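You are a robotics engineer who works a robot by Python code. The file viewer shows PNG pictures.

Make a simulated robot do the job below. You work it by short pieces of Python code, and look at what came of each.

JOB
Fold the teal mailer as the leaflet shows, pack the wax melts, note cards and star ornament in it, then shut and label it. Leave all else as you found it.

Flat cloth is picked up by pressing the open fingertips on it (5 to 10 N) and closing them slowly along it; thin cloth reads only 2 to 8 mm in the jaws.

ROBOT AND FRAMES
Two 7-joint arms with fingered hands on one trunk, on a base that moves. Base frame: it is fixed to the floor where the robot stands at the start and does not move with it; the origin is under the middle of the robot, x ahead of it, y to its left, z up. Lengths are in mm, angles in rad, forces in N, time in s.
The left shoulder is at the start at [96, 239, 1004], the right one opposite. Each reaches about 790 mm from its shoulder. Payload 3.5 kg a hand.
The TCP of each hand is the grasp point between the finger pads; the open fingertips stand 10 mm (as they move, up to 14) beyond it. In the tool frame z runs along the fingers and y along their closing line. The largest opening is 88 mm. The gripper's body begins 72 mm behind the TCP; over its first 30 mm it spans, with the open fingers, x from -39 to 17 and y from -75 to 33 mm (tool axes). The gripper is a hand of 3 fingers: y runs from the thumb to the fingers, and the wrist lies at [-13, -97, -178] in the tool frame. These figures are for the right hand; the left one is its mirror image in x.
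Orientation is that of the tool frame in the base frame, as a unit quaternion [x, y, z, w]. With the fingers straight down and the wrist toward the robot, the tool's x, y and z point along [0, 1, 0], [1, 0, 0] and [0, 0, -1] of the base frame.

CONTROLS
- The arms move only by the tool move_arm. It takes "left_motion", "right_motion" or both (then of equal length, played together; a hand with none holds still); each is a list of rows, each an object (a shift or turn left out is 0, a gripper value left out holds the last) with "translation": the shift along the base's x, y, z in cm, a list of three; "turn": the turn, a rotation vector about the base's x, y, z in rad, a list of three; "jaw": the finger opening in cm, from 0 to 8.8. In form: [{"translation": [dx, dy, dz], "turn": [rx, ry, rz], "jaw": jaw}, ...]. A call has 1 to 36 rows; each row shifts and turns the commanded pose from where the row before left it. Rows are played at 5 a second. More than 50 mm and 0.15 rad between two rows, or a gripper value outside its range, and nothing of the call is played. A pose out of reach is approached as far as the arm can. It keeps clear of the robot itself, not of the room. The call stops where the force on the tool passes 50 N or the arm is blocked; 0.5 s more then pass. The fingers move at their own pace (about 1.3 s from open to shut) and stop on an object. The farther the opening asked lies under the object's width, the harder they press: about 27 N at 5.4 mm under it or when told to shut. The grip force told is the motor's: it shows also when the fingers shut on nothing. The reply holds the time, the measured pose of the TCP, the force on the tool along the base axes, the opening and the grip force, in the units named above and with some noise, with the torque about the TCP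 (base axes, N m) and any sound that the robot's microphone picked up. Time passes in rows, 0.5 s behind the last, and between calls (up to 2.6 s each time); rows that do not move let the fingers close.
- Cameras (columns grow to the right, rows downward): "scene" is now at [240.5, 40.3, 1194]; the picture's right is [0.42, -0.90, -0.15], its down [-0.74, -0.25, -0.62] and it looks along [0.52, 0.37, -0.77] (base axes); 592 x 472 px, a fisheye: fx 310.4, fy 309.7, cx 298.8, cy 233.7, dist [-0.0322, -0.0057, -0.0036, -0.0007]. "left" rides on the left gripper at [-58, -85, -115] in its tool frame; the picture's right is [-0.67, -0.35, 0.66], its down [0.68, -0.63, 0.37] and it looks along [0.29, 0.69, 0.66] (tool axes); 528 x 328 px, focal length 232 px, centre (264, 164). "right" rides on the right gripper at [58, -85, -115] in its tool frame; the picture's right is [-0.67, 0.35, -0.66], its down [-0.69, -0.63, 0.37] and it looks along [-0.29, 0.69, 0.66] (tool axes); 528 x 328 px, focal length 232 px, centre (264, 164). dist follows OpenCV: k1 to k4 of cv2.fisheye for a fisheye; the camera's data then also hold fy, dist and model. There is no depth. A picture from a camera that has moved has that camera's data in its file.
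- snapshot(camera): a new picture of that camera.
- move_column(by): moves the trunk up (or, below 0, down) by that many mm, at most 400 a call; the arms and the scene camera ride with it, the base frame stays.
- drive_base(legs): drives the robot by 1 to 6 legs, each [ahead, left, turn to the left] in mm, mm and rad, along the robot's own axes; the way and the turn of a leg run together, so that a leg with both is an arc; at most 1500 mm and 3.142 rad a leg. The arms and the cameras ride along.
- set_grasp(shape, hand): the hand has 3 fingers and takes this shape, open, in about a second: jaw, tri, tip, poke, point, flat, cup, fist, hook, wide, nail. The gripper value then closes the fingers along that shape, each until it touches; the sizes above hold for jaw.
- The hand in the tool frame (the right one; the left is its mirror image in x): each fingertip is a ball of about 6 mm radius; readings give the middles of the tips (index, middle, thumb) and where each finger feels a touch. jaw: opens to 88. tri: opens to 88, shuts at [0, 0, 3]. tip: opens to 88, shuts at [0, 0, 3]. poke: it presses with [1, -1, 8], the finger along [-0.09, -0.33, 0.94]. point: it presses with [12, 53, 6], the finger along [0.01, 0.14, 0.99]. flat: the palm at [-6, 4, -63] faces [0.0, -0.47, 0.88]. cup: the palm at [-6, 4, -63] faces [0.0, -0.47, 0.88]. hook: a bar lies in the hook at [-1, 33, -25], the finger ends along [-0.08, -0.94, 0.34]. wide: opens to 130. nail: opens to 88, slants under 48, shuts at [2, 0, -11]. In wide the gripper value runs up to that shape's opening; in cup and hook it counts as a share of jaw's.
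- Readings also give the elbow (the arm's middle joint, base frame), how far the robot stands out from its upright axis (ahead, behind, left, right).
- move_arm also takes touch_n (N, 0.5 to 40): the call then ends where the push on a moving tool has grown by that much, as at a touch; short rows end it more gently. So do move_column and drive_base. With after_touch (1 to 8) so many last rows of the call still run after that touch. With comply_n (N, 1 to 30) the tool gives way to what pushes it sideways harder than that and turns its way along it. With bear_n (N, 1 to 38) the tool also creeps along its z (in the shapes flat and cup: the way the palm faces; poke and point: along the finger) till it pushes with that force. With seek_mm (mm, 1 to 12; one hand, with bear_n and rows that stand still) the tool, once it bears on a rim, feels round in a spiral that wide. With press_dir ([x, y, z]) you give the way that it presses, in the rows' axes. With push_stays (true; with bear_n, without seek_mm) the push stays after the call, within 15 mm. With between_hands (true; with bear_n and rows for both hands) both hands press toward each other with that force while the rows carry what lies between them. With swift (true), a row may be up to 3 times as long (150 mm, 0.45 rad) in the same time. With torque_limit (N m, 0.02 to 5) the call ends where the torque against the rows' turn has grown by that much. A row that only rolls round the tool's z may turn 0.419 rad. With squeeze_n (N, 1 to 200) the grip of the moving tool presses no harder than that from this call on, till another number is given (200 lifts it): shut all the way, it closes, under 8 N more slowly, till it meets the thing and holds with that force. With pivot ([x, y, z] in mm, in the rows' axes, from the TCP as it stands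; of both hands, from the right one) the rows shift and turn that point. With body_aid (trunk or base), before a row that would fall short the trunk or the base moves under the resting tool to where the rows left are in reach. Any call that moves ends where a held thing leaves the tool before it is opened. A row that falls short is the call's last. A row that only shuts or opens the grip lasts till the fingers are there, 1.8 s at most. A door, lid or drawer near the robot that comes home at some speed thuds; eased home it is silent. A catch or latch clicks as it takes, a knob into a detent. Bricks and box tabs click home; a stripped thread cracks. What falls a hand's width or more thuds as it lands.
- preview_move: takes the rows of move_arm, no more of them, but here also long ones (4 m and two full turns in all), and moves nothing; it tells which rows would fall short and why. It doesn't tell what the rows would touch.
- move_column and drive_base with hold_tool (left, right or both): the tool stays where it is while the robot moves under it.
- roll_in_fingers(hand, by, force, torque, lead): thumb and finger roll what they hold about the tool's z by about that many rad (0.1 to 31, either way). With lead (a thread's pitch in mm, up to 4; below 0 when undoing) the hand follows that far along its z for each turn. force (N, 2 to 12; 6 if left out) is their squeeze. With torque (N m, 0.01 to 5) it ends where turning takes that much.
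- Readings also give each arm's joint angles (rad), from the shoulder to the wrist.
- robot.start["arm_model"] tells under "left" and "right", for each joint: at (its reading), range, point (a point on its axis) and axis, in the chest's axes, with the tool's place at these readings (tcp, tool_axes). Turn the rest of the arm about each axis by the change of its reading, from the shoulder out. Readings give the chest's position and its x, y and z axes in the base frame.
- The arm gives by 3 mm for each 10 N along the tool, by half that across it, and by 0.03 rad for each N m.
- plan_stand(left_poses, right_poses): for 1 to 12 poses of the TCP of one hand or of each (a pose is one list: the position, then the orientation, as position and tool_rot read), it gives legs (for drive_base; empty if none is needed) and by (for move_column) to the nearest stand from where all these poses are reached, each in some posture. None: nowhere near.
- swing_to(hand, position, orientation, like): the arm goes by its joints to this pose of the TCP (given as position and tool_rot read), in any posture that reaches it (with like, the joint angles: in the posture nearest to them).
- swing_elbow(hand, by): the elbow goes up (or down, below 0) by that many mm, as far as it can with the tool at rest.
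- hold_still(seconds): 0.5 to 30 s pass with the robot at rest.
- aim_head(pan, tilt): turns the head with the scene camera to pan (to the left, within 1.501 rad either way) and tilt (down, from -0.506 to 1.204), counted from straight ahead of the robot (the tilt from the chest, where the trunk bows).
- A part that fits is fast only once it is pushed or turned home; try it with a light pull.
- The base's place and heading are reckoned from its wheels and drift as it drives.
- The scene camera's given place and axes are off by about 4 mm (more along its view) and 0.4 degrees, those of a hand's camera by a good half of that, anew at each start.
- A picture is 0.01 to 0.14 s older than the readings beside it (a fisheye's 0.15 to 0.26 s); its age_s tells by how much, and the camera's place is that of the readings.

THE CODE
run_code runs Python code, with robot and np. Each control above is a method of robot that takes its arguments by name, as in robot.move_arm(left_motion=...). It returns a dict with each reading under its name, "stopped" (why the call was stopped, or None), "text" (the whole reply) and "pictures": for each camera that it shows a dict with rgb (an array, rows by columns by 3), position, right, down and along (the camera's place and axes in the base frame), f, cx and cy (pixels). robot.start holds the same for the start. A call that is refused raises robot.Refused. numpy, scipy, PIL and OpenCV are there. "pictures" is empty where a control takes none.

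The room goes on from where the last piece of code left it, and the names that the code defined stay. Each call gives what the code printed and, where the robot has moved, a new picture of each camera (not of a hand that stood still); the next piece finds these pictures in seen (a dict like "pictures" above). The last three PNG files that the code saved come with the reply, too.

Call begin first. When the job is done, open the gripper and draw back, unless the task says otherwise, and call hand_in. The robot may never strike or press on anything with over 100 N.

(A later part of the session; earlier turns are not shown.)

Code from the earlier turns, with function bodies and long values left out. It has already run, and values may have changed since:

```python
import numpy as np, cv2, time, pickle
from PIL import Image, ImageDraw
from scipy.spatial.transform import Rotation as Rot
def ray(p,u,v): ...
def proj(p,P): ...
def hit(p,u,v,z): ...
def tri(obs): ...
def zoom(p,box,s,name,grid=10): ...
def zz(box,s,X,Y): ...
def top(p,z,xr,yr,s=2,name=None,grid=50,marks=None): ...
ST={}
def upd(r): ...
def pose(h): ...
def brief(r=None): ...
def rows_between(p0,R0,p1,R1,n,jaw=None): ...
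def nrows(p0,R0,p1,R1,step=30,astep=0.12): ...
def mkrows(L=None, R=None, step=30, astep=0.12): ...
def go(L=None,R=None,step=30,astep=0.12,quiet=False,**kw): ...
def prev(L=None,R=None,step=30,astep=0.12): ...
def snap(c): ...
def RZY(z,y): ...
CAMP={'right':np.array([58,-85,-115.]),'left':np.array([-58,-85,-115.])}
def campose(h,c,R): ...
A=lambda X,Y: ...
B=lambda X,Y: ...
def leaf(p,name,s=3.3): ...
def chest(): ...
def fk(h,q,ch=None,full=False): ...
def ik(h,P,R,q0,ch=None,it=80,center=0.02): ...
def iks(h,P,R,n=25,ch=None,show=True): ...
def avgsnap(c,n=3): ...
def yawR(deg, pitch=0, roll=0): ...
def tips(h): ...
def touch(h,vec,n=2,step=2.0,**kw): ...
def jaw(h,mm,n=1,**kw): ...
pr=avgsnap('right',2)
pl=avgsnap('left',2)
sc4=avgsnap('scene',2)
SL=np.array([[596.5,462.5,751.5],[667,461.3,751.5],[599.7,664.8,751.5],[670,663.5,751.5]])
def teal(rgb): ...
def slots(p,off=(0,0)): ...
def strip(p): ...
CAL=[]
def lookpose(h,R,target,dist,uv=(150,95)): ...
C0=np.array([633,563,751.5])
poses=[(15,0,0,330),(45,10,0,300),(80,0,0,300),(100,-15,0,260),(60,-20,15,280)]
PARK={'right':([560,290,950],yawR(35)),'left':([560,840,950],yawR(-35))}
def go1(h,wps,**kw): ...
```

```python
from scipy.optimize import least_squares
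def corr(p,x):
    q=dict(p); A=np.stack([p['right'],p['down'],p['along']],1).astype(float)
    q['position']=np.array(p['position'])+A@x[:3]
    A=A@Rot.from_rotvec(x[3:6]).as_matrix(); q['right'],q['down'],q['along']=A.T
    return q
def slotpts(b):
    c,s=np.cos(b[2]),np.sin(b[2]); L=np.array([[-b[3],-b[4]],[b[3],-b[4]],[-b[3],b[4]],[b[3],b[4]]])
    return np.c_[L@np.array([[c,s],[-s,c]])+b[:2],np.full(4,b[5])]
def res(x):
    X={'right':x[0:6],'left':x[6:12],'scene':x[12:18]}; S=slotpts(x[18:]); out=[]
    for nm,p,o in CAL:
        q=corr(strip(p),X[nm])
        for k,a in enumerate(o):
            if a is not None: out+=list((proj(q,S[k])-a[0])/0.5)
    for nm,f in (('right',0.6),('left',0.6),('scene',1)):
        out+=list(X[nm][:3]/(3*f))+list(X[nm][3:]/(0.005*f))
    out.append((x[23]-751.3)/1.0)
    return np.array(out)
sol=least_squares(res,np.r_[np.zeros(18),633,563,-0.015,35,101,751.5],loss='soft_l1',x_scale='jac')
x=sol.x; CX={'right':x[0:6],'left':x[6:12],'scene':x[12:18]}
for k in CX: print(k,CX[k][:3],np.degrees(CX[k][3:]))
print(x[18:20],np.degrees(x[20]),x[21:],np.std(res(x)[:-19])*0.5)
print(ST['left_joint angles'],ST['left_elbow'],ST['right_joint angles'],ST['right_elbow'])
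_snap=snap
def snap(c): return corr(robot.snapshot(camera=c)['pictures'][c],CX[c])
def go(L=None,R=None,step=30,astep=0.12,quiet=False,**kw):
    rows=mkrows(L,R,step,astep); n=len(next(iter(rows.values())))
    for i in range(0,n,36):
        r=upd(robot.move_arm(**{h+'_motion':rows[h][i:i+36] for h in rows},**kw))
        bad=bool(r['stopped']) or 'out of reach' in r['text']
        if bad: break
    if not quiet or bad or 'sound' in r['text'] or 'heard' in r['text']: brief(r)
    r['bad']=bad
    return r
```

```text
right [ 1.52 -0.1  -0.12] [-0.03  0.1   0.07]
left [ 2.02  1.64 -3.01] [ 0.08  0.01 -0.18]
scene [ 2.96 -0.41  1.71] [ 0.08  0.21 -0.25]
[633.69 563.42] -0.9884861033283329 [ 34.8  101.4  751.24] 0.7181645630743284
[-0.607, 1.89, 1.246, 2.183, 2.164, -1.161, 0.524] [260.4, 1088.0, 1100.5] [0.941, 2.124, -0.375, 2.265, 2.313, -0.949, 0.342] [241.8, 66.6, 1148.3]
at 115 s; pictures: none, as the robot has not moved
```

```python
s=iks('left',PARK['left'][0],PARK['left'][1])
try:
    r=upd(robot.swing_to(hand='left',position=[560,840,960],orientation=yawR(-45).as_quat().tolist(),like=[0.95,1.7,-0.1,2.15,2.4,-1.5,0.5])); print(r['left_joint angles'],r['left_elbow'])
except robot.Refused as e: print(e)
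# blank model: panels as polygons; u = away from robot, v = left
D2,W2,H=66.,105.5,63.
BOX={'c':np.array([633.7,563.4,751.2]),'yaw':-1.0}
ANG=dict(F=0,B=0,lid=0,tuck=0,dL=0,dR=0,eFL=0,eFR=0,eBL=0,eBR=0,sL=0,sR=0,tL=0,tR=0,iL=0,iR=0)
def hinge(T,p,axis,deg):
    R=Rot.from_rotvec(np.array(axis,float)*np.radians(deg)).as_matrix(); p=np.array([p[0],p[1],0.])
    M=np.eye(4); M[:3,:3]=R; M[:3,3]=p-R@p; return T@M
def frames(A=None,box=None):
    A={**ANG,**(A or {})}; box=box or BOX
    T=np.eye(4); T[:3,:3]=Rot.from_euler('zyx',[box['yaw'],box.get('pitch',0),box.get('roll',0)],degrees=True).as_matrix(); T[:3,3]=box['c']
    F={'floor':T}
    F['F']=hinge(T,(-D2,0),(0,1,0),A['F']); F['B']=hinge(T,(D2,0),(0,-1,0),A['B'])
    F['lid']=hinge(F['B'],(D2+H,0),(0,-1,0),A['lid']); F['tuck']=hinge(F['lid'],(D2+H+128,0),(0,-1,0),A['tuck'])
    for s,n in ((1,'L'),(-1,'R')):
        F['d'+n]=hinge(F['lid'],(0,s*96.5),(s,0,0),A['d'+n])
        F['eF'+n]=hinge(F['F'],(0,s*104.5),(s,0,0),A['eF'+n]); F['eB'+n]=hinge(F['B'],(0,s*104.5),(s,0,0),A['eB'+n])
        F['s'+n]=hinge(T,(0,s*W2),(s,0,0),A['s'+n]); F['t'+n]=hinge(F['s'+n],(0,s*(W2+65.5)),(s,0,0),A['t'+n]); F['i'+n]=hinge(F['t'+n],(0,s*(W2+72)),(s,0,0),A['i'+n])
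    return F
POLY={'floor':[(-D2,-W2),(D2,-W2),(D2,W2),(-D2,W2)],
 'F':[(-D2,-104.5),(-D2-H,-104.5),(-D2-H,-10),(-D2-H+9,-6),(-D2-H+11,0),(-D2-H+9,6),(-D2-H,10),(-D2-H,104.5),(-D2,104.5)],
 'B':[(D2,-104.5),(D2+H,-104.5),(D2+H,104.5),(D2,104.5)],
 'lid':[(129,-96.5),(257,-96.5),(257,96.5),(129,96.5)],
 'tuck':[(257,-92.5),(299,-92.5),(310,-88),(314,-77),(314,77),(310,88),(299,92.5),(257,92.5)]}
for s,n in ((1,'L'),(-1,'R')):
    POLY['d'+n]=[(130,s*96.5),(134,s*110),(145,s*123),(165,s*139),(188,s*150),(233,s*150),(251,s*96.5)]
    for t,m in ((-1,'F'),(1,'B')):
        POLY['e'+m+n]=[(t*68,s*104.5),(t*68,s*163),(t*72,s*166.5),(t*111,s*166.5),(t*124,s*143),(t*127.5,s*104.5)]
    POLY['s'+n]=[(-67.5,s*W2),(-67.5,s*171),(67.5,s*171),(67.5,s*W2)]
    POLY['t'+n]=[(-63.5,s*171),(-63.5,s*177.5),(63.5,s*177.5),(63.5,s*171)]
    POLY['i'+n]=[(-63.5,s*177.5),(-60.5,s*238),(60.5,s*238),(63.5,s*177.5)]
def pt(panel,u,v,w=0,A=None,box=None): return (frames(A,box)[panel]@np.array([u,v,w,1.]))[:3]
def overlay(p,name,A=None,box=None,s=3,crop=None,panels=None,extra=None):
    F=frames(A,box); Hh,Ww=p['rgb'].shape[:2]; crop=crop or (0,0,Ww,Hh)
    I=zoom(p,crop,s,name,grid=20); d=ImageDraw.Draw(I,'RGBA')
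    for k,pl_ in POLY.items():
        if panels and k not in panels: continue
        P=np.array([(F[k]@np.array([u,v,0,1.]))[:3] for u,v in pl_+[pl_[0]]])
        P=np.concatenate([np.linspace(P[i],P[i+1],6) for i in range(len(P)-1)])
        uv=(proj(p,P)-crop[:2]+.5)*s
        for a,b in zip(uv[:-1],uv[1:]):
            if not np.isnan([a,b]).any() and np.abs([a,b]).max()<1e4: d.line([*a,*b],fill=(255,230,80,150),width=1)
    if extra is not None:
        for e in extra:
            a=(proj(p,e)-crop[:2]+.5)*s
            if not np.isnan(a).any(): d.ellipse([a[0]-3,a[1]-3,a[0]+3,a[1]+3],outline=(255,0,0))
    I.save(name); return I
overlay(snap('scene'),'a.png',crop=(140,120,460,340),s=4.5);
```

```text
left [ 0.06  1.88  0.6   2.19  2.2  -1.19  0.53] margin 0.32 elbow [ 269. 1088. 1094.]
left [ 0.62  1.66  0.18  2.23  2.18 -1.48  0.7 ] margin 0.29 elbow [ 296. 1098. 1034.]
left [ 1.7   1.97 -1.08  2.29  2.18 -1.12  0.5 ] margin 0.22 elbow [ 264. 1085. 1110.]
left [ 2.6  -0.15  2.    2.29  0.91  2.19  0.26] margin 0.22 elbow [ 443.  624. 1161.]
left [ 2.57 -0.17  1.96  2.29 -0.65 -2.24 -1.3 ] margin 0.22 elbow [ 447.  623. 1152.]
left [ 0.71  1.48  0.19  2.23 -2.01  1.72  2.92] margin 0.09 elbow [ 320. 1093.  989.]
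left [ 0.5   2.56 -0.23  2.22 -0.5   0.54  2.49] margin 0.01 elbow [ 237.  981. 1244.]
[0.703, 1.587, 0.182, 2.164, 2.325, -1.602, 0.55] [308.3, 1096.4, 1015.6]
at 120 s; pictures: scene, left, a.png
```

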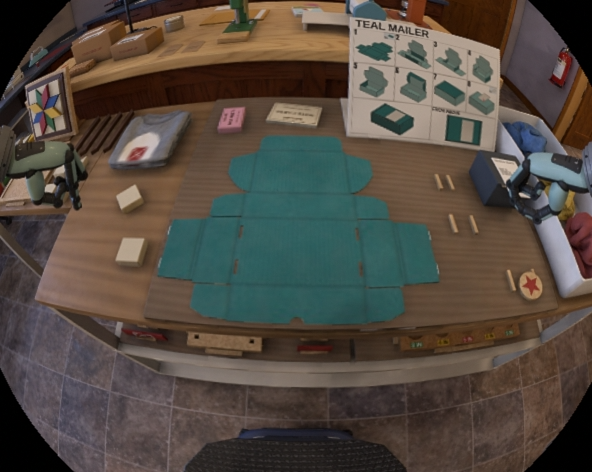

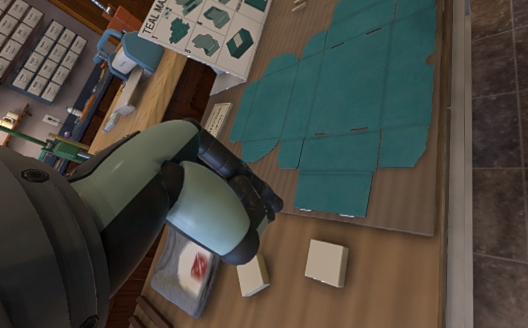

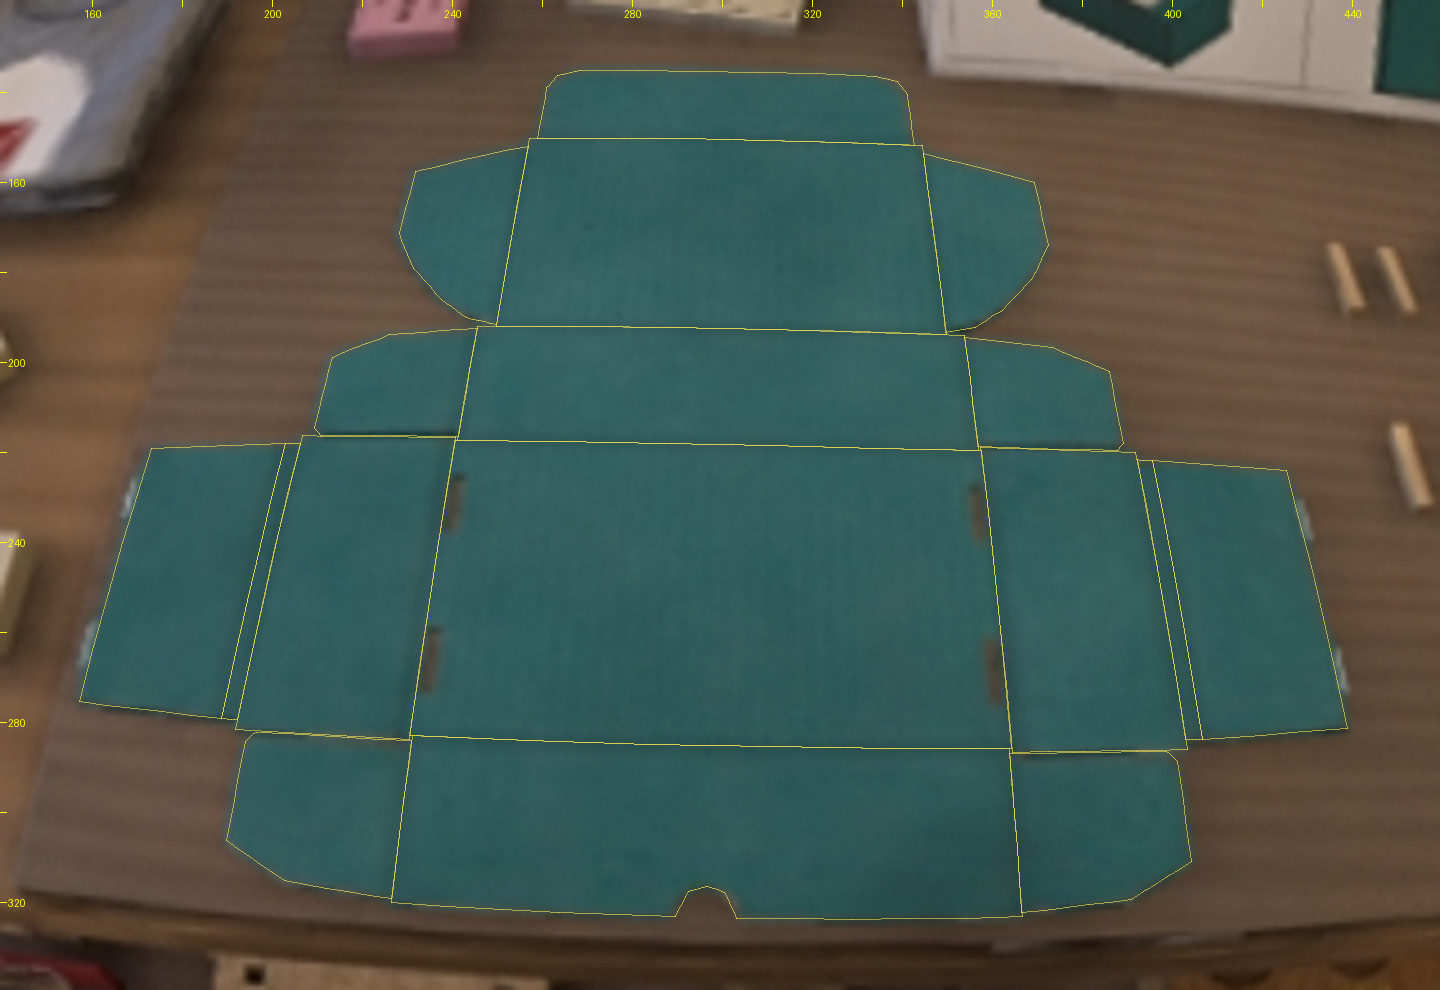

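```python
p=[c for c in CAL if c[0]=='right'][3][1]
top(corr(p,CX['right']),750,(460,580),(380,700),4.5,'a.png',grid=10)
p=snap('scene'); top(p,750,(460,580),(380,700),4.5,'b.png',grid=10);
```

```text
at 122 s; pictures: a.png, b.png
```

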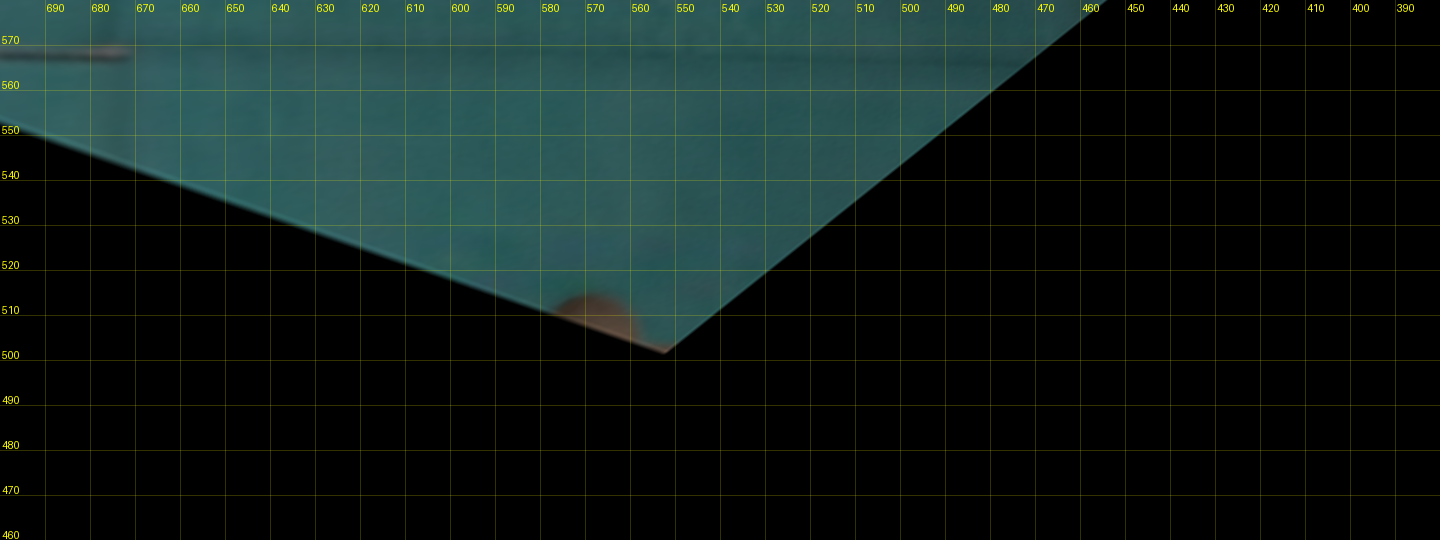

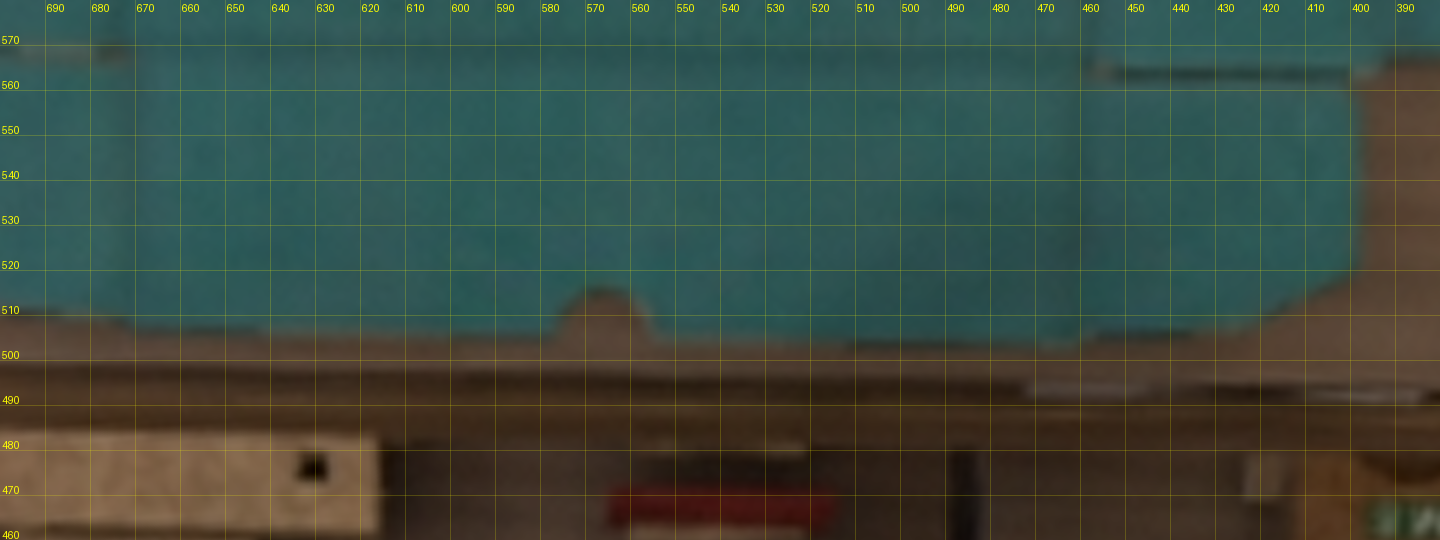

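```python
r=upd(robot.set_grasp(shape='poke',hand='right'))
RL=yawR(-60); RR=yawR(60)
go(L=[([634,680,860],RL),([634,628,775],RL)],R=[([634,450,860],RR),([634,498,775],RR)])
print(ST['left_joint angles'],ST['right_joint angles'])
z=[{}]*1
r=upd(robot.move_arm(left_motion=[{'translation':[0,0,-0.25]}]*5,right_motion=[{'translation':[0,0,-0.25]}]*5,touch_n=3)); brief(r)
r=upd(robot.move_arm(left_motion=[{}]*8,right_motion=[{}]*8,bear_n=3,press_dir=[0,0,-1])); brief(r)
print(tips('left'),tips('right'))
```

```text
t=127.8 stop=None
 L p=[634.4 628.5 775.4] z=[-0.  0. -1.] y=[ 0.5  -0.86 -0.  ] F=[ 0.2 -0.4 -0.6] gap=0.0 gf=0.0
 R p=[632.1 497.7 775.9] z=[-0. -0. -1.] y=[ 0.49  0.87 -0.  ] F=[ 0.   0.3 -0.2] gap=0.0 gf=0.1
  | left joints allow a turn about the tool's z of: [1.92, -1.571]
  | right joints allow a turn about the tool's z of: [1.571, -1.92]
[1.115, 0.784, -0.648, 1.969, 1.555, -1.548, 0.55] [1.166, 0.887, -0.742, 1.986, 1.573, -1.417, 0.527]
t=129.9 stop=None
 L p=[634.8 629.4 762.8] z=[-0.  0. -1.] y=[ 0.5  -0.86 -0.  ] F=[ 0.4 -0.1 -1. ] gap=0.0 gf=0.1
 R p=[634.7 497.8 761.8] z=[-0. -0. -1.] y=[ 0.49  0.87 -0.  ] F=[-0.1 -0.4 -1. ] gap=0.0 gf=0.0
  | left joints allow a turn about the tool's z of: [1.92, -1.571]
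  | right joints allow a turn about the tool's z of: [1.571, -1.92]
t=132.0 stop=None
 L p=[632.3 628.1 760.9] z=[ 0.  0. -1.] y=[ 0.5  -0.86 -0.  ] F=[0.4 0.5 3.7] gap=0.0 gf=0.1
 R p=[633.8 498.3 761.7] z=[-0. -0. -1.] y=[ 0.49  0.87 -0.  ] F=[-1.5 -1.6  4.2] gap=0.0 gf=0.2
  | left_mean force: [0.43, 0.03, 3.13]
  | left_touch: [[-4.4, 3.9, 9.2], -, -]
  | right_mean force: [-0.48, -0.22, 2.59]
  | right_touch: [[4.4, 1.8, 8.9], -, -]
  | left joints allow a turn about the tool's z of: [2.094, -1.571]
  | right joints allow a turn about the tool's z of: [1.571, -1.92]
[[630.92 625.91 757.19]
 [637.72 634.1  799.72]
 [627.57 626.91 795.59]] [[631.66 498.59 758.4 ]
 [639.19 491.89 801.  ]
 [627.95 498.85 795.71]]
at 132 s; pictures: scene, right, left
```

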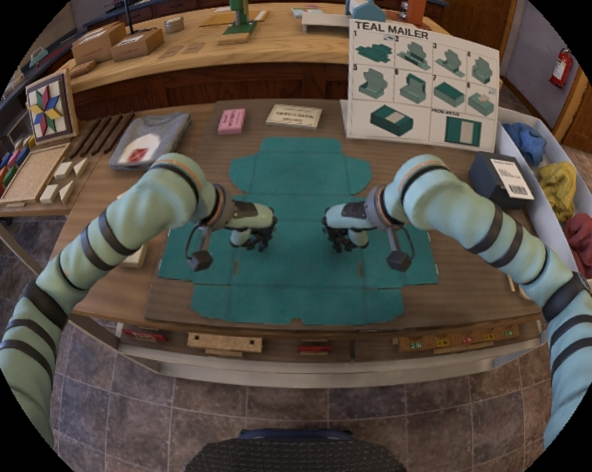

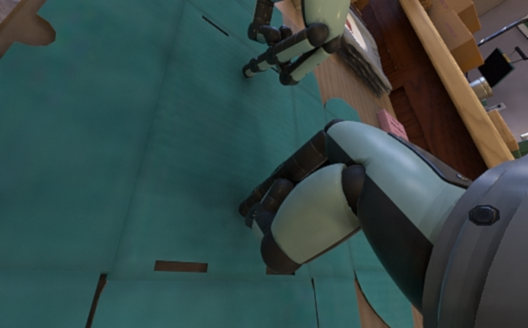

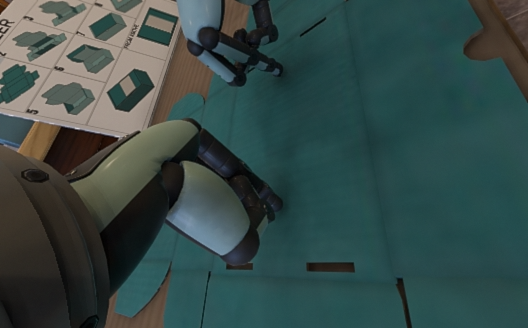

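```python
rows=[{'translation':[-0.32,-0.15,0]}]*10
r=upd(robot.move_arm(left_motion=rows,right_motion=rows,bear_n=3,press_dir=[0,0,-1])); brief(r)
BOX['c']=BOX['c']+[-32,-15,0]
upd(robot.hold_still(seconds=0.5)); brief()
overlay(snap('scene'),'a.png',crop=(140,120,460,370),s=4);
```

```text
t=134.5 stop=None
 L p=[601.8 612.9 760.4] z=[ 0.  0. -1.] y=[ 0.5  -0.86 -0.  ] F=[0.9 0.  1.2] gap=0.0 gf=0.0
 R p=[602.4 482.9 761.6] z=[-0. -0. -1.] y=[ 0.49  0.87 -0.  ] F=[ 0.4 -0.5  0.9] gap=0.0 gf=0.1
  | left_touch: [[-3.7, 0.6, 8.9], -, -]
  | right_touch: [[4.5, 2.7, 10.0], -, -]
  | left joints allow a turn about the tool's z of: [2.094, -1.222]
  | right joints allow a turn about the tool's z of: [1.396, -2.094]
t=135.0 stop=None
 L p=[601.9 612.6 760.1] z=[-0.  0. -1.] y=[ 0.5  -0.86 -0.  ] F=[ 0.7 -0.9  1.7] gap=0.0 gf=0.0
 R p=[602.2 482.9 761.6] z=[-0. -0. -1.] y=[ 0.49  0.87 -0.  ] F=[0.4 1.2 1.9] gap=0.0 gf=0.1
  | left_mean force: [-0.39, -0.02, 1.73]
  | left_touch: [[-3.6, -0.3, 8.0], -, -]
  | right_mean force: [0.52, 0.37, 1.44]
  | right_touch: [[3.9, 2.8, 9.0], -, -]
at 135 s; pictures: scene, right, left, a.png
```

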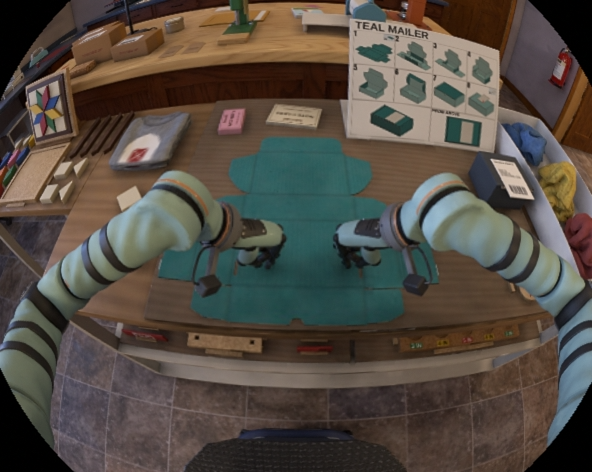

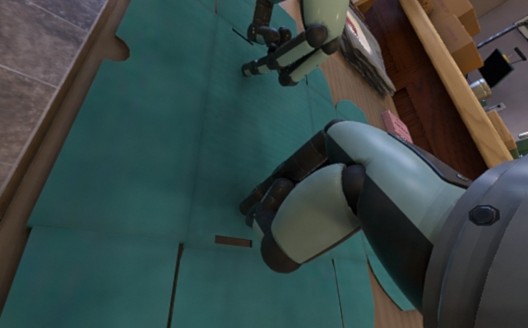

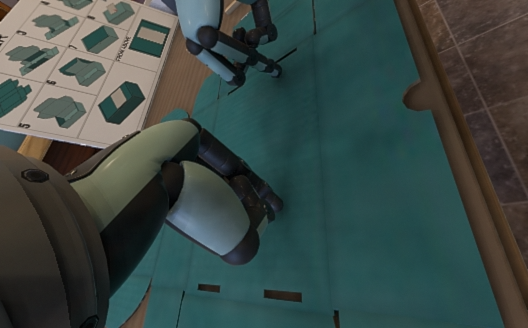

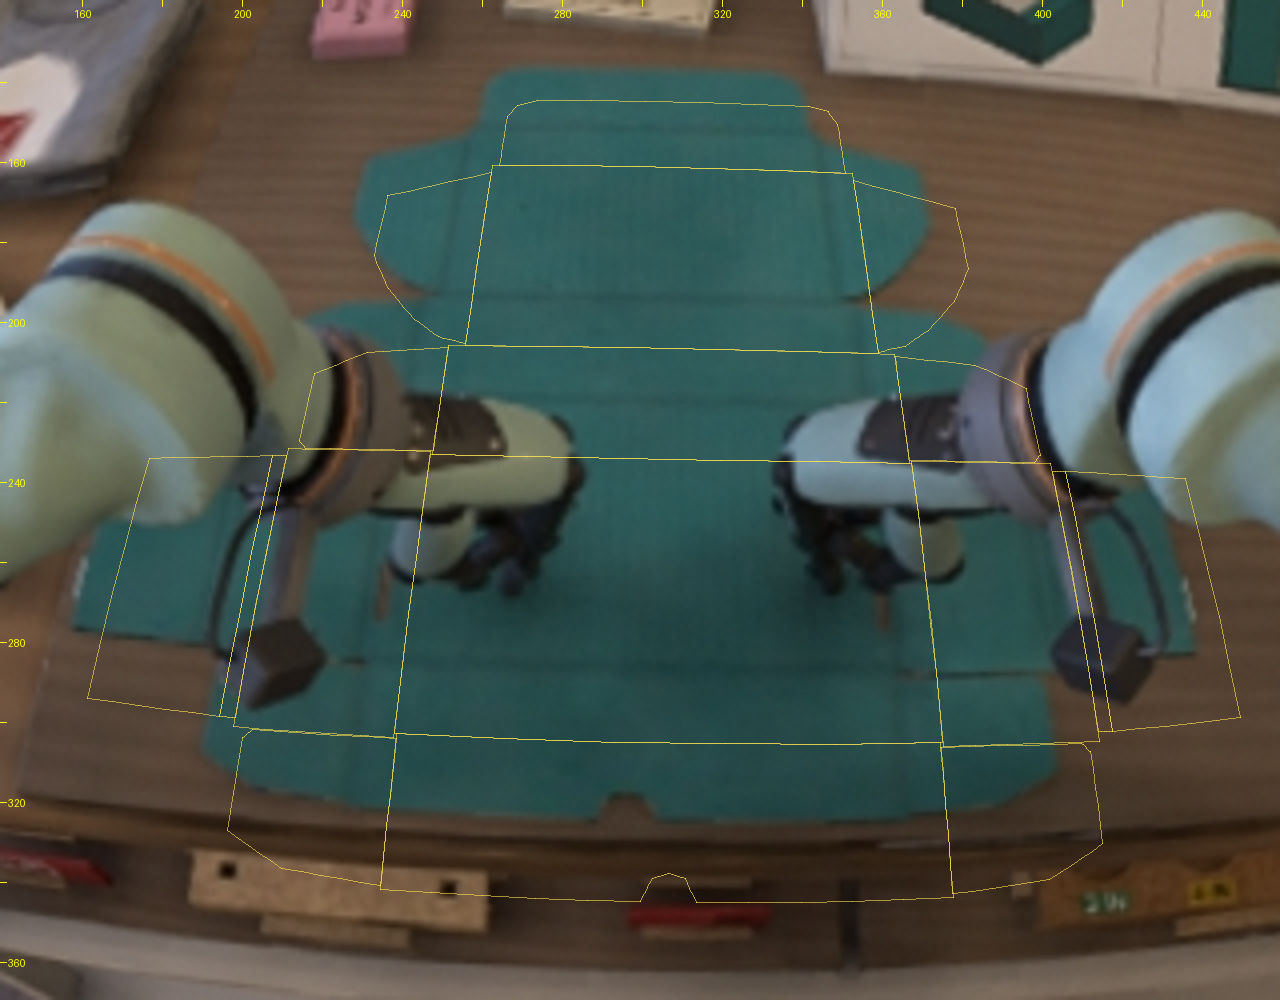

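```python
BOX['c']=np.array([633.7,563.4,751.2])
RL=yawR(-60,28); RR=yawR(60,28)
go(L=[([602,613,780],None),([634,628,775],RL)],R=[([602,483,780],None),([634,498,775],RR)],quiet=True)
r=upd(robot.move_arm(left_motion=[{'translation':[0,0,-0.25]}]*5,right_motion=[{'translation':[0,0,-0.25]}]*5,touch_n=3))
r=upd(robot.move_arm(left_motion=[{}]*10,right_motion=[{}]*10,bear_n=4,press_dir=[0,0,-1])); brief(r)
print(ST['left_fingertips'],ST['right_fingertips'])
rows=[{'translation':[-0.16,-0.075,0]}]*8
r=upd(robot.move_arm(left_motion=rows,right_motion=rows,bear_n=4,press_dir=[0,0,-1])); brief(r)
overlay(snap('scene'),'a.png',crop=(140,120,460,370),s=4);
```

```text
t=140.3 stop=None
 L p=[633.6 628.5 758.4] z=[ 0.24 -0.4  -0.88] y=[ 0.44 -0.77  0.47] F=[0.4 0.5 4.6] gap=0.0 gf=0.0
 R p=[634.3 496.7 758.1] z=[ 0.24  0.41 -0.88] y=[0.45 0.76 0.47] F=[ 0.1 -1.1  4.7] gap=0.0 gf=0.1
  | left_mean force: [-0.35, 0.06, 2.82]
  | left_touch: [[-2.4, -1.4, 6.0], -, -]
  | right_mean force: [0.16, -0.44, 3.16]
  | right_touch: [[3.8, 1.1, 6.9], -, -]
  | left joints allow a turn about the tool's z of: [4.189, -1.571]
  | right joints allow a turn about the tool's z of: [1.745, -4.189]
[[-2.5, -0.2, 1.8], [7.8, -2.5, -38.8], [-5.0, -3.2, -34.9]] [[1.7, 0.9, 3.0], [-7.8, -3.0, -39.3], [5.4, -2.5, -34.0]]
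t=142.4 stop=None
 L p=[620.8 622.7 758.6] z=[ 0.24 -0.41 -0.88] y=[ 0.44 -0.77  0.47] F=[2.  1.4 5. ] gap=0.0 gf=0.1
 R p=[622.1 491.7 757.8] z=[ 0.24  0.41 -0.88] y=[0.45 0.76 0.47] F=[1.4 1.2 4.1] gap=0.0 gf=0.0
  | left_touch: [[-2.6, 2.8, 8.4], -, -]
  | right_touch: [[2.9, 0.7, 8.1], -, -]
  | left joints allow a turn about the tool's z of: [4.363, -1.571]
  | right joints allow a turn about the tool's z of: [1.745, -4.363]
at 142 s; pictures: scene, right, left, a.png
```

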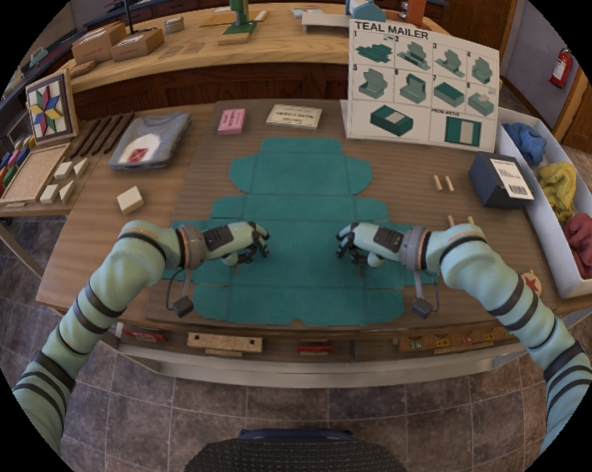

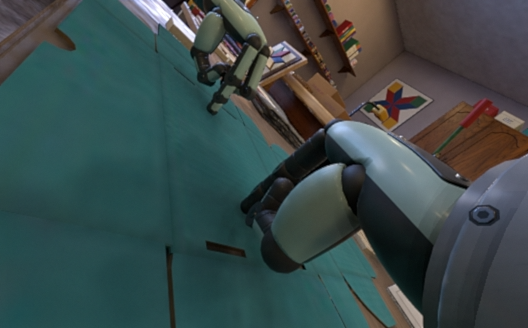

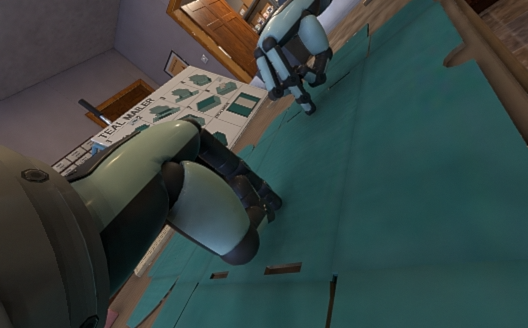

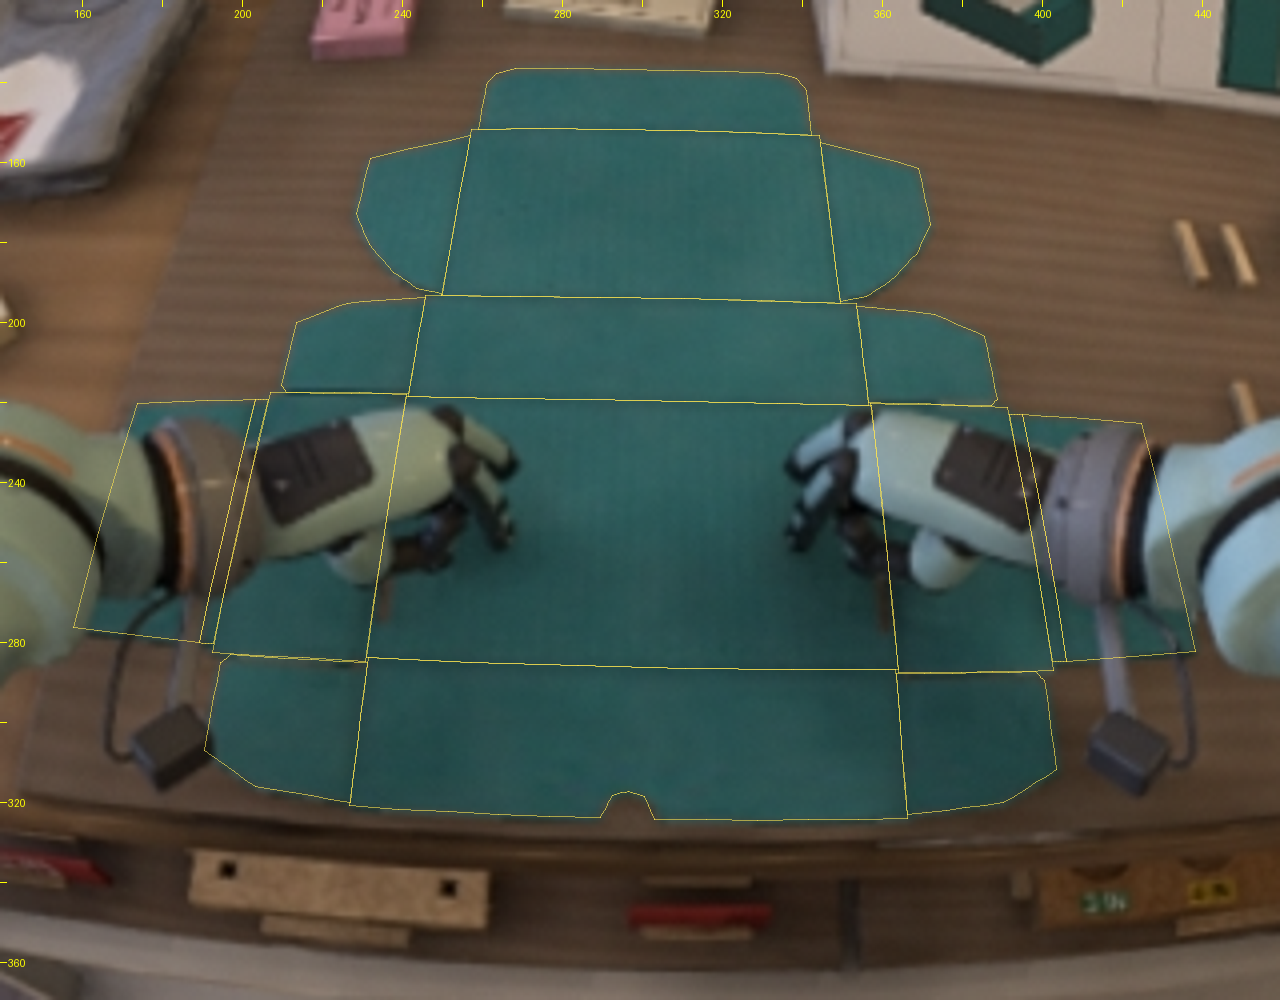

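```python
go(L=[(pose('left')[0]+[0,0,20],None),([640,625,780],yawR(-70,5))],R=[(pose('right')[0]+[0,0,20],None),([580,470,850],yawR(30))],quiet=True)
def hold(h,n=6):
    r=touch(h,[0,0,-36],2,step=2.0)
    r=upd(robot.move_arm(**{h+'_motion':[{}]*6},bear_n=n,press_dir=[0,0,-1],push_stays=True)); brief(r); return r
hold('left',6)
upd(robot.set_grasp(shape='nail',hand='right')); jaw('right',44,3)
Rn=yawR(-1,3)
ft=np.mean([upd(robot.hold_still(seconds=0.5))['right_fingertips'] for i in range(4)],0); print(ft)
P=np.array([496.5,520,775])-Rn.apply(ft[2]); print(P)
prev(R=[(P+[0,0,40],Rn),(P-[0,0,20],Rn)])
```

```text
t=148.2 stop=None
 L p=[639.9 624.1 758.8] z=[ 0.04 -0.09 -1.  ] y=[ 0.34 -0.94  0.1 ] F=[ 1.  -2.6  5.9] gap=0.0 gf=0.1
 R p=[579.4 470.1 848.9] z=[-0.    0.01 -1.  ] y=[0.86 0.5  0.  ] F=[-0.4 -0.3  0.7] gap=0.0 gf=0.1
  | left_mean force: [0.66, -0.7, 4.71]
  | left_still pressing with: 6
  | left_touch: [[-4.1, 3.2, 7.7], -, -]
  | right_mean force: [-0.28, 0.28, -0.23]
  | left joints allow a turn about the tool's z of: [4.363, -1.571]
[[  0.6  28.1 -10.7]
 [ -7.8  -3.  -39.3]
 [  0.5 -28.6 -11. ]]
[525.62 518.99 765.51]
every row is in reach
right fingertips at the last pose, as now bent (base frame): [[554.0, 518.0, 759.0], [522.0, 511.0, 786.0], [498.0, 519.0, 755.0]]
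at 153 s; pictures: scene, right, left
```

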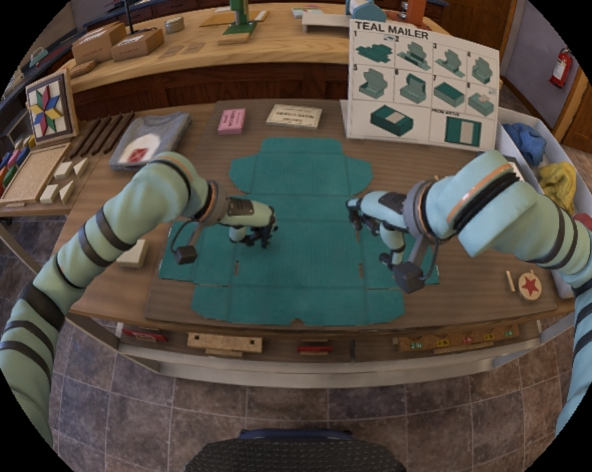

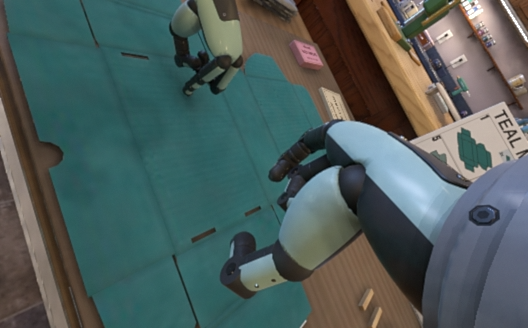

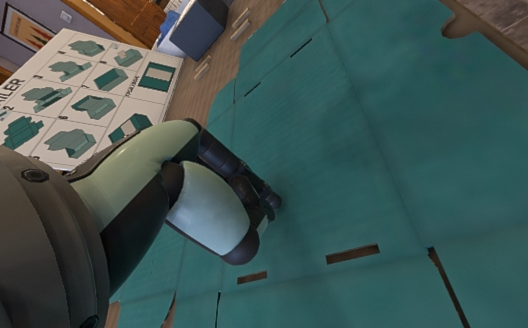

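```python
def settle(h,P,R=None,tol=0.6,n=2):
    for i in range(n):
        upd(robot.hold_still(seconds=0.5))
        if np.linalg.norm(pose(h)[0]-P)<tol: break
        go1(h,[(P,R)],quiet=True)
P=np.array([496.8,520,764])-Rn.apply(ft[2])
go(R=[(P+[0,0,50],Rn),(P,Rn)],quiet=True); settle('right',P,Rn); print(tips('right'))
r=touch('right',[0,0,-12],1.5,step=1.0); brief(r); print(tips('right'))
r=upd(robot.hold_still(seconds=0.6)); brief(r); print(tips('right'))
overlay(snap('right'),'a.png',s=2.8,panels=['F','floor'],extra=tips('right'))
overlay(snap('left'),'b.png',s=2.8,panels=['F','floor'],extra=tips('right'));
```

```text
[[553.61 519.74 767.65]
 [520.92 511.92 794.6 ]
 [496.98 520.6  764.99]]
t=159.8 stop=stopped in row 10 (right hand): the force on the tool changed by as much as was asked; the commanded pose now lies on the row's line, as far along as the tool got
 L p=[640.  625.1 760.4] z=[ 0.04 -0.09 -1.  ] y=[ 0.34 -0.94  0.1 ] F=[ 0.1 -0.9  5.2] gap=0.0 gf=0.1
 R p=[524.6 519.5 746.3] z=[ 0.05 -0.   -1.  ] y=[ 1.   -0.02  0.05] F=[-1.   1.1  1.6] gap=43.9 gf=0.0
  | left_still pressing with: 6
  | left_touch: [[-3.5, 7.1, 8.9], -, -]
  | right_touch: [[3.0, 25.7, -4.1], -, -]
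  | right joints allow a turn about the tool's z of: [0.0, -5.934]
  | stopped in row 10 (right hand): the force on the tool changed by as much as was asked; the commanded pose now lies on the row's line, as far along as the tool got
[[552.11 519.64 758.45]
 [519.42 511.82 785.4 ]
 [495.48 520.5  755.79]]
t=160.4 stop=None
 L p=[640.  625.1 760.4] z=[ 0.04 -0.09 -1.  ] y=[ 0.34 -0.94  0.1 ] F=[ 0.  -0.7  6. ] gap=0.0 gf=0.0
 R p=[524.6 519.5 746.5] z=[ 0.05 -0.   -1.  ] y=[ 1.   -0.02  0.05] F=[0.9 0.1 3. ] gap=43.5 gf=0.2
  | left_mean force: [0.35, -0.28, 5.34]
  | left_still pressing with: 6
  | left_touch: [[-3.5, 6.8, 9.1], -, -]
  | right_mean force: [0.2, 0.06, 2.19]
  | right_touch: [[2.5, 25.7, -4.6], -, -]
[[552.58 518.93 756.98]
 [519.42 511.82 785.6 ]
 [495.48 520.5  755.99]]
at 160 s; pictures: scene, right, a.png, b.png
```

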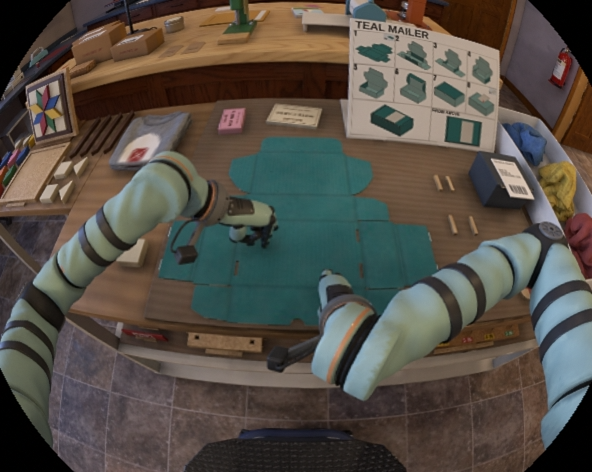

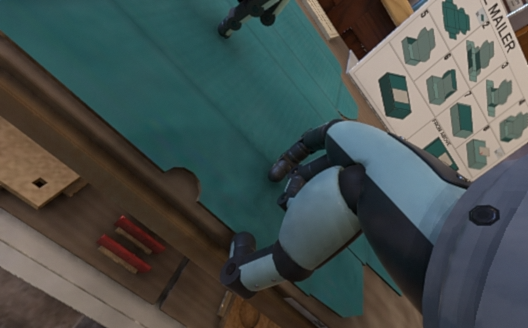

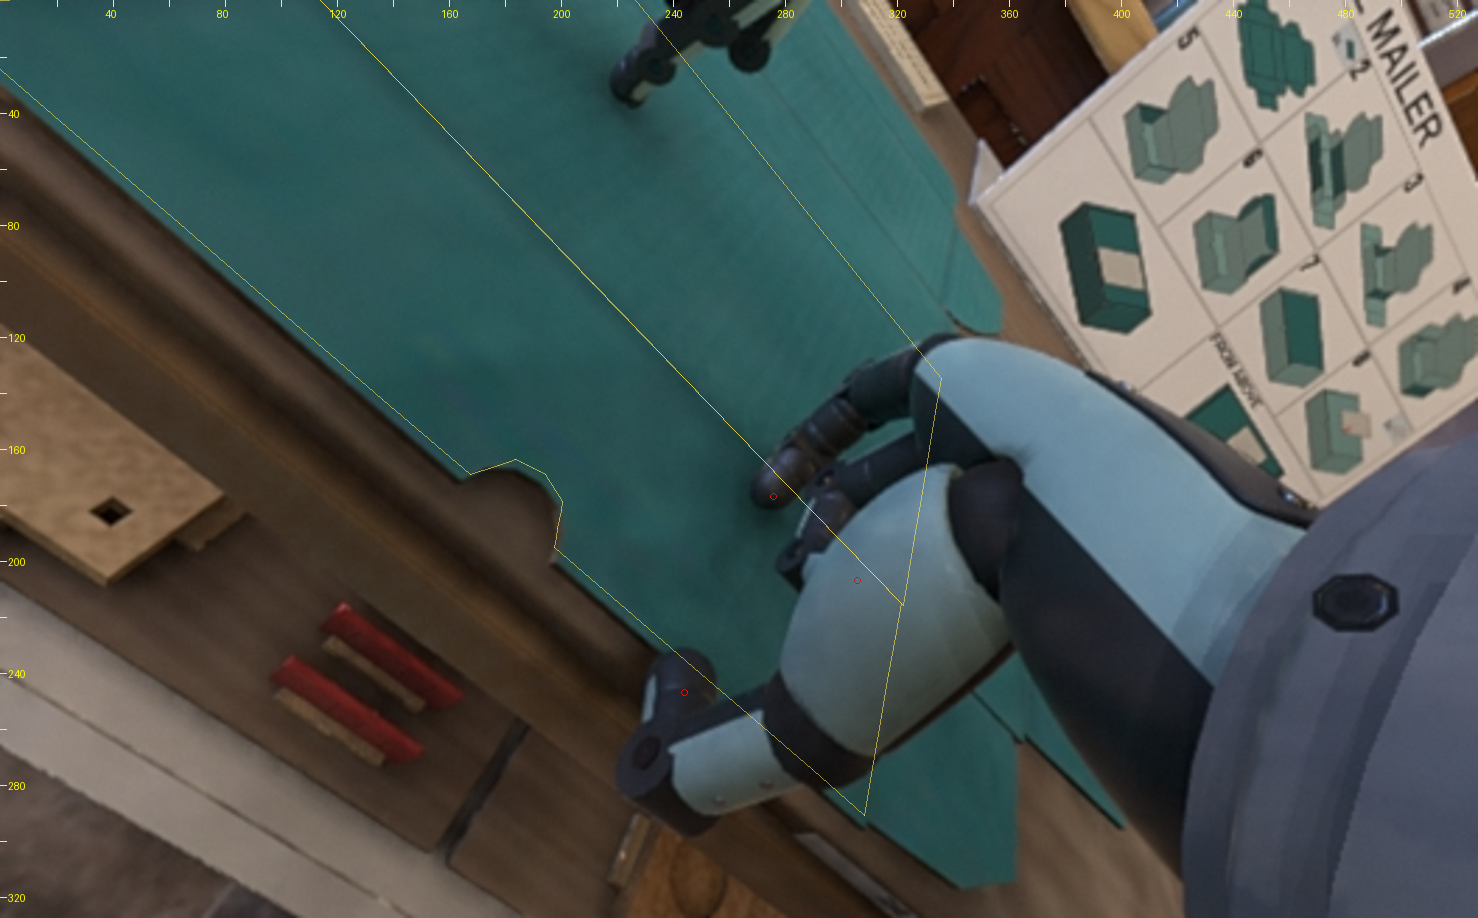

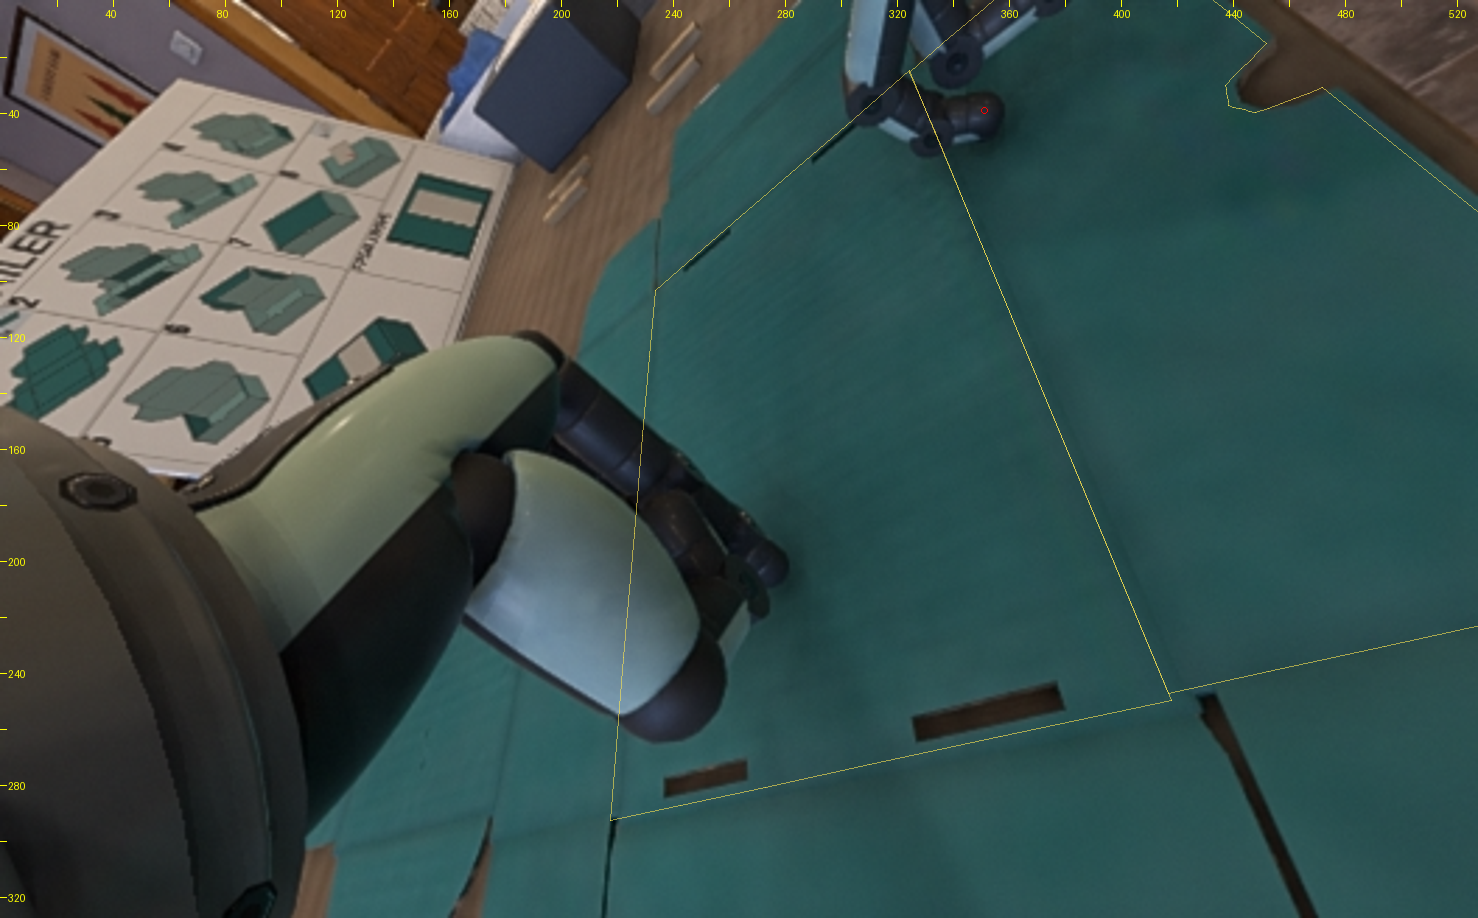

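```python
Rn=yawR(-1,6.5)
P=np.array([498.5,520,760])-Rn.apply(ft[2])
go(R=[(pose('right')[0]+[0,0,3],None),(P,Rn)],quiet=True); settle('right',P,Rn); print(tips('right'))
r=touch('right',[0,0,-9],1.5,step=0.7)
r=upd(robot.hold_still(seconds=0.6)); brief(r); print(tips('right'))
def touches(h,r=None):
    r=r or ST; t=r.get(h+'_touch'); p,R=pose(h)
    return t
print(r.get('right_touch'))
```

```text
[[554.56 519.06 763.94]
 [519.58 512.24 790.4 ]
 [497.64 521.03 759.31]]
t=165.4 stop=None
 L p=[640.1 625.1 760.4] z=[ 0.04 -0.09 -1.  ] y=[ 0.34 -0.94  0.1 ] F=[-0.4 -0.7  6.9] gap=0.0 gf=0.2
 R p=[527.1 518.4 750.9] z=[ 0.11 -0.   -0.99] y=[ 0.99 -0.03  0.11] F=[ 0.4 -0.5 -0.4] gap=43.4 gf=0.0
  | left_mean force: [0.25, -0.07, 6.01]
  | left_still pressing with: 6
  | left_touch: [[-3.9, 6.5, 8.6], -, -]
  | right_mean force: [-0.11, -0.36, 0.52]
[[554.37 517.6  763.1 ]
 [519.43 510.79 789.6 ]
 [498.02 519.24 759.63]]
None
at 165 s; pictures: scene, right
```

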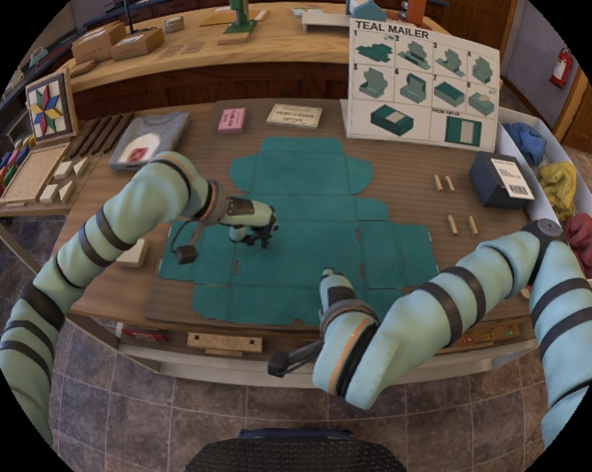

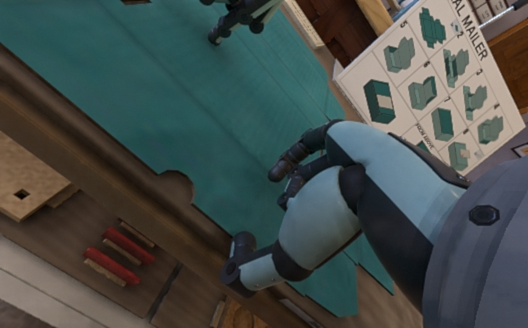

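```python
def bear(h,n,rows=8,d=(0,0,-1),**kw):
    rows=[{}]*rows if isinstance(rows,int) else rows
    return upd(robot.move_arm(**{h+'_motion':rows},bear_n=n,press_dir=list(d),**kw))
r=bear('right',2.5,12); brief(r); print(tips('right'))
```

```text
t=168.1 stop=None
 L p=[640.  625.1 760.4] z=[ 0.04 -0.09 -1.  ] y=[ 0.34 -0.94  0.1 ] F=[ 1.1 -0.3  4.5] gap=0.0 gf=0.0
 R p=[527.  518.6 750.7] z=[ 0.11 -0.   -0.99] y=[ 0.99 -0.02  0.11] F=[ 1.  -1.   1.8] gap=44.5 gf=0.1
  | left_mean force: [0.31, -0.27, 5.68]
  | left_still pressing with: 6
  | left_touch: [[-3.9, 6.4, 8.9], -, -]
  | right_mean force: [-0.01, 0.06, 2.37]
  | right_touch: [-, -, [-2.3, -25.0, -3.6]]
  | right joints allow a turn about the tool's z of: [0.0, -6.109]
[[553.77 518.1  764.39]
 [519.57 510.97 789.44]
 [496.95 519.68 757.97]]
at 168 s; pictures: scene
```

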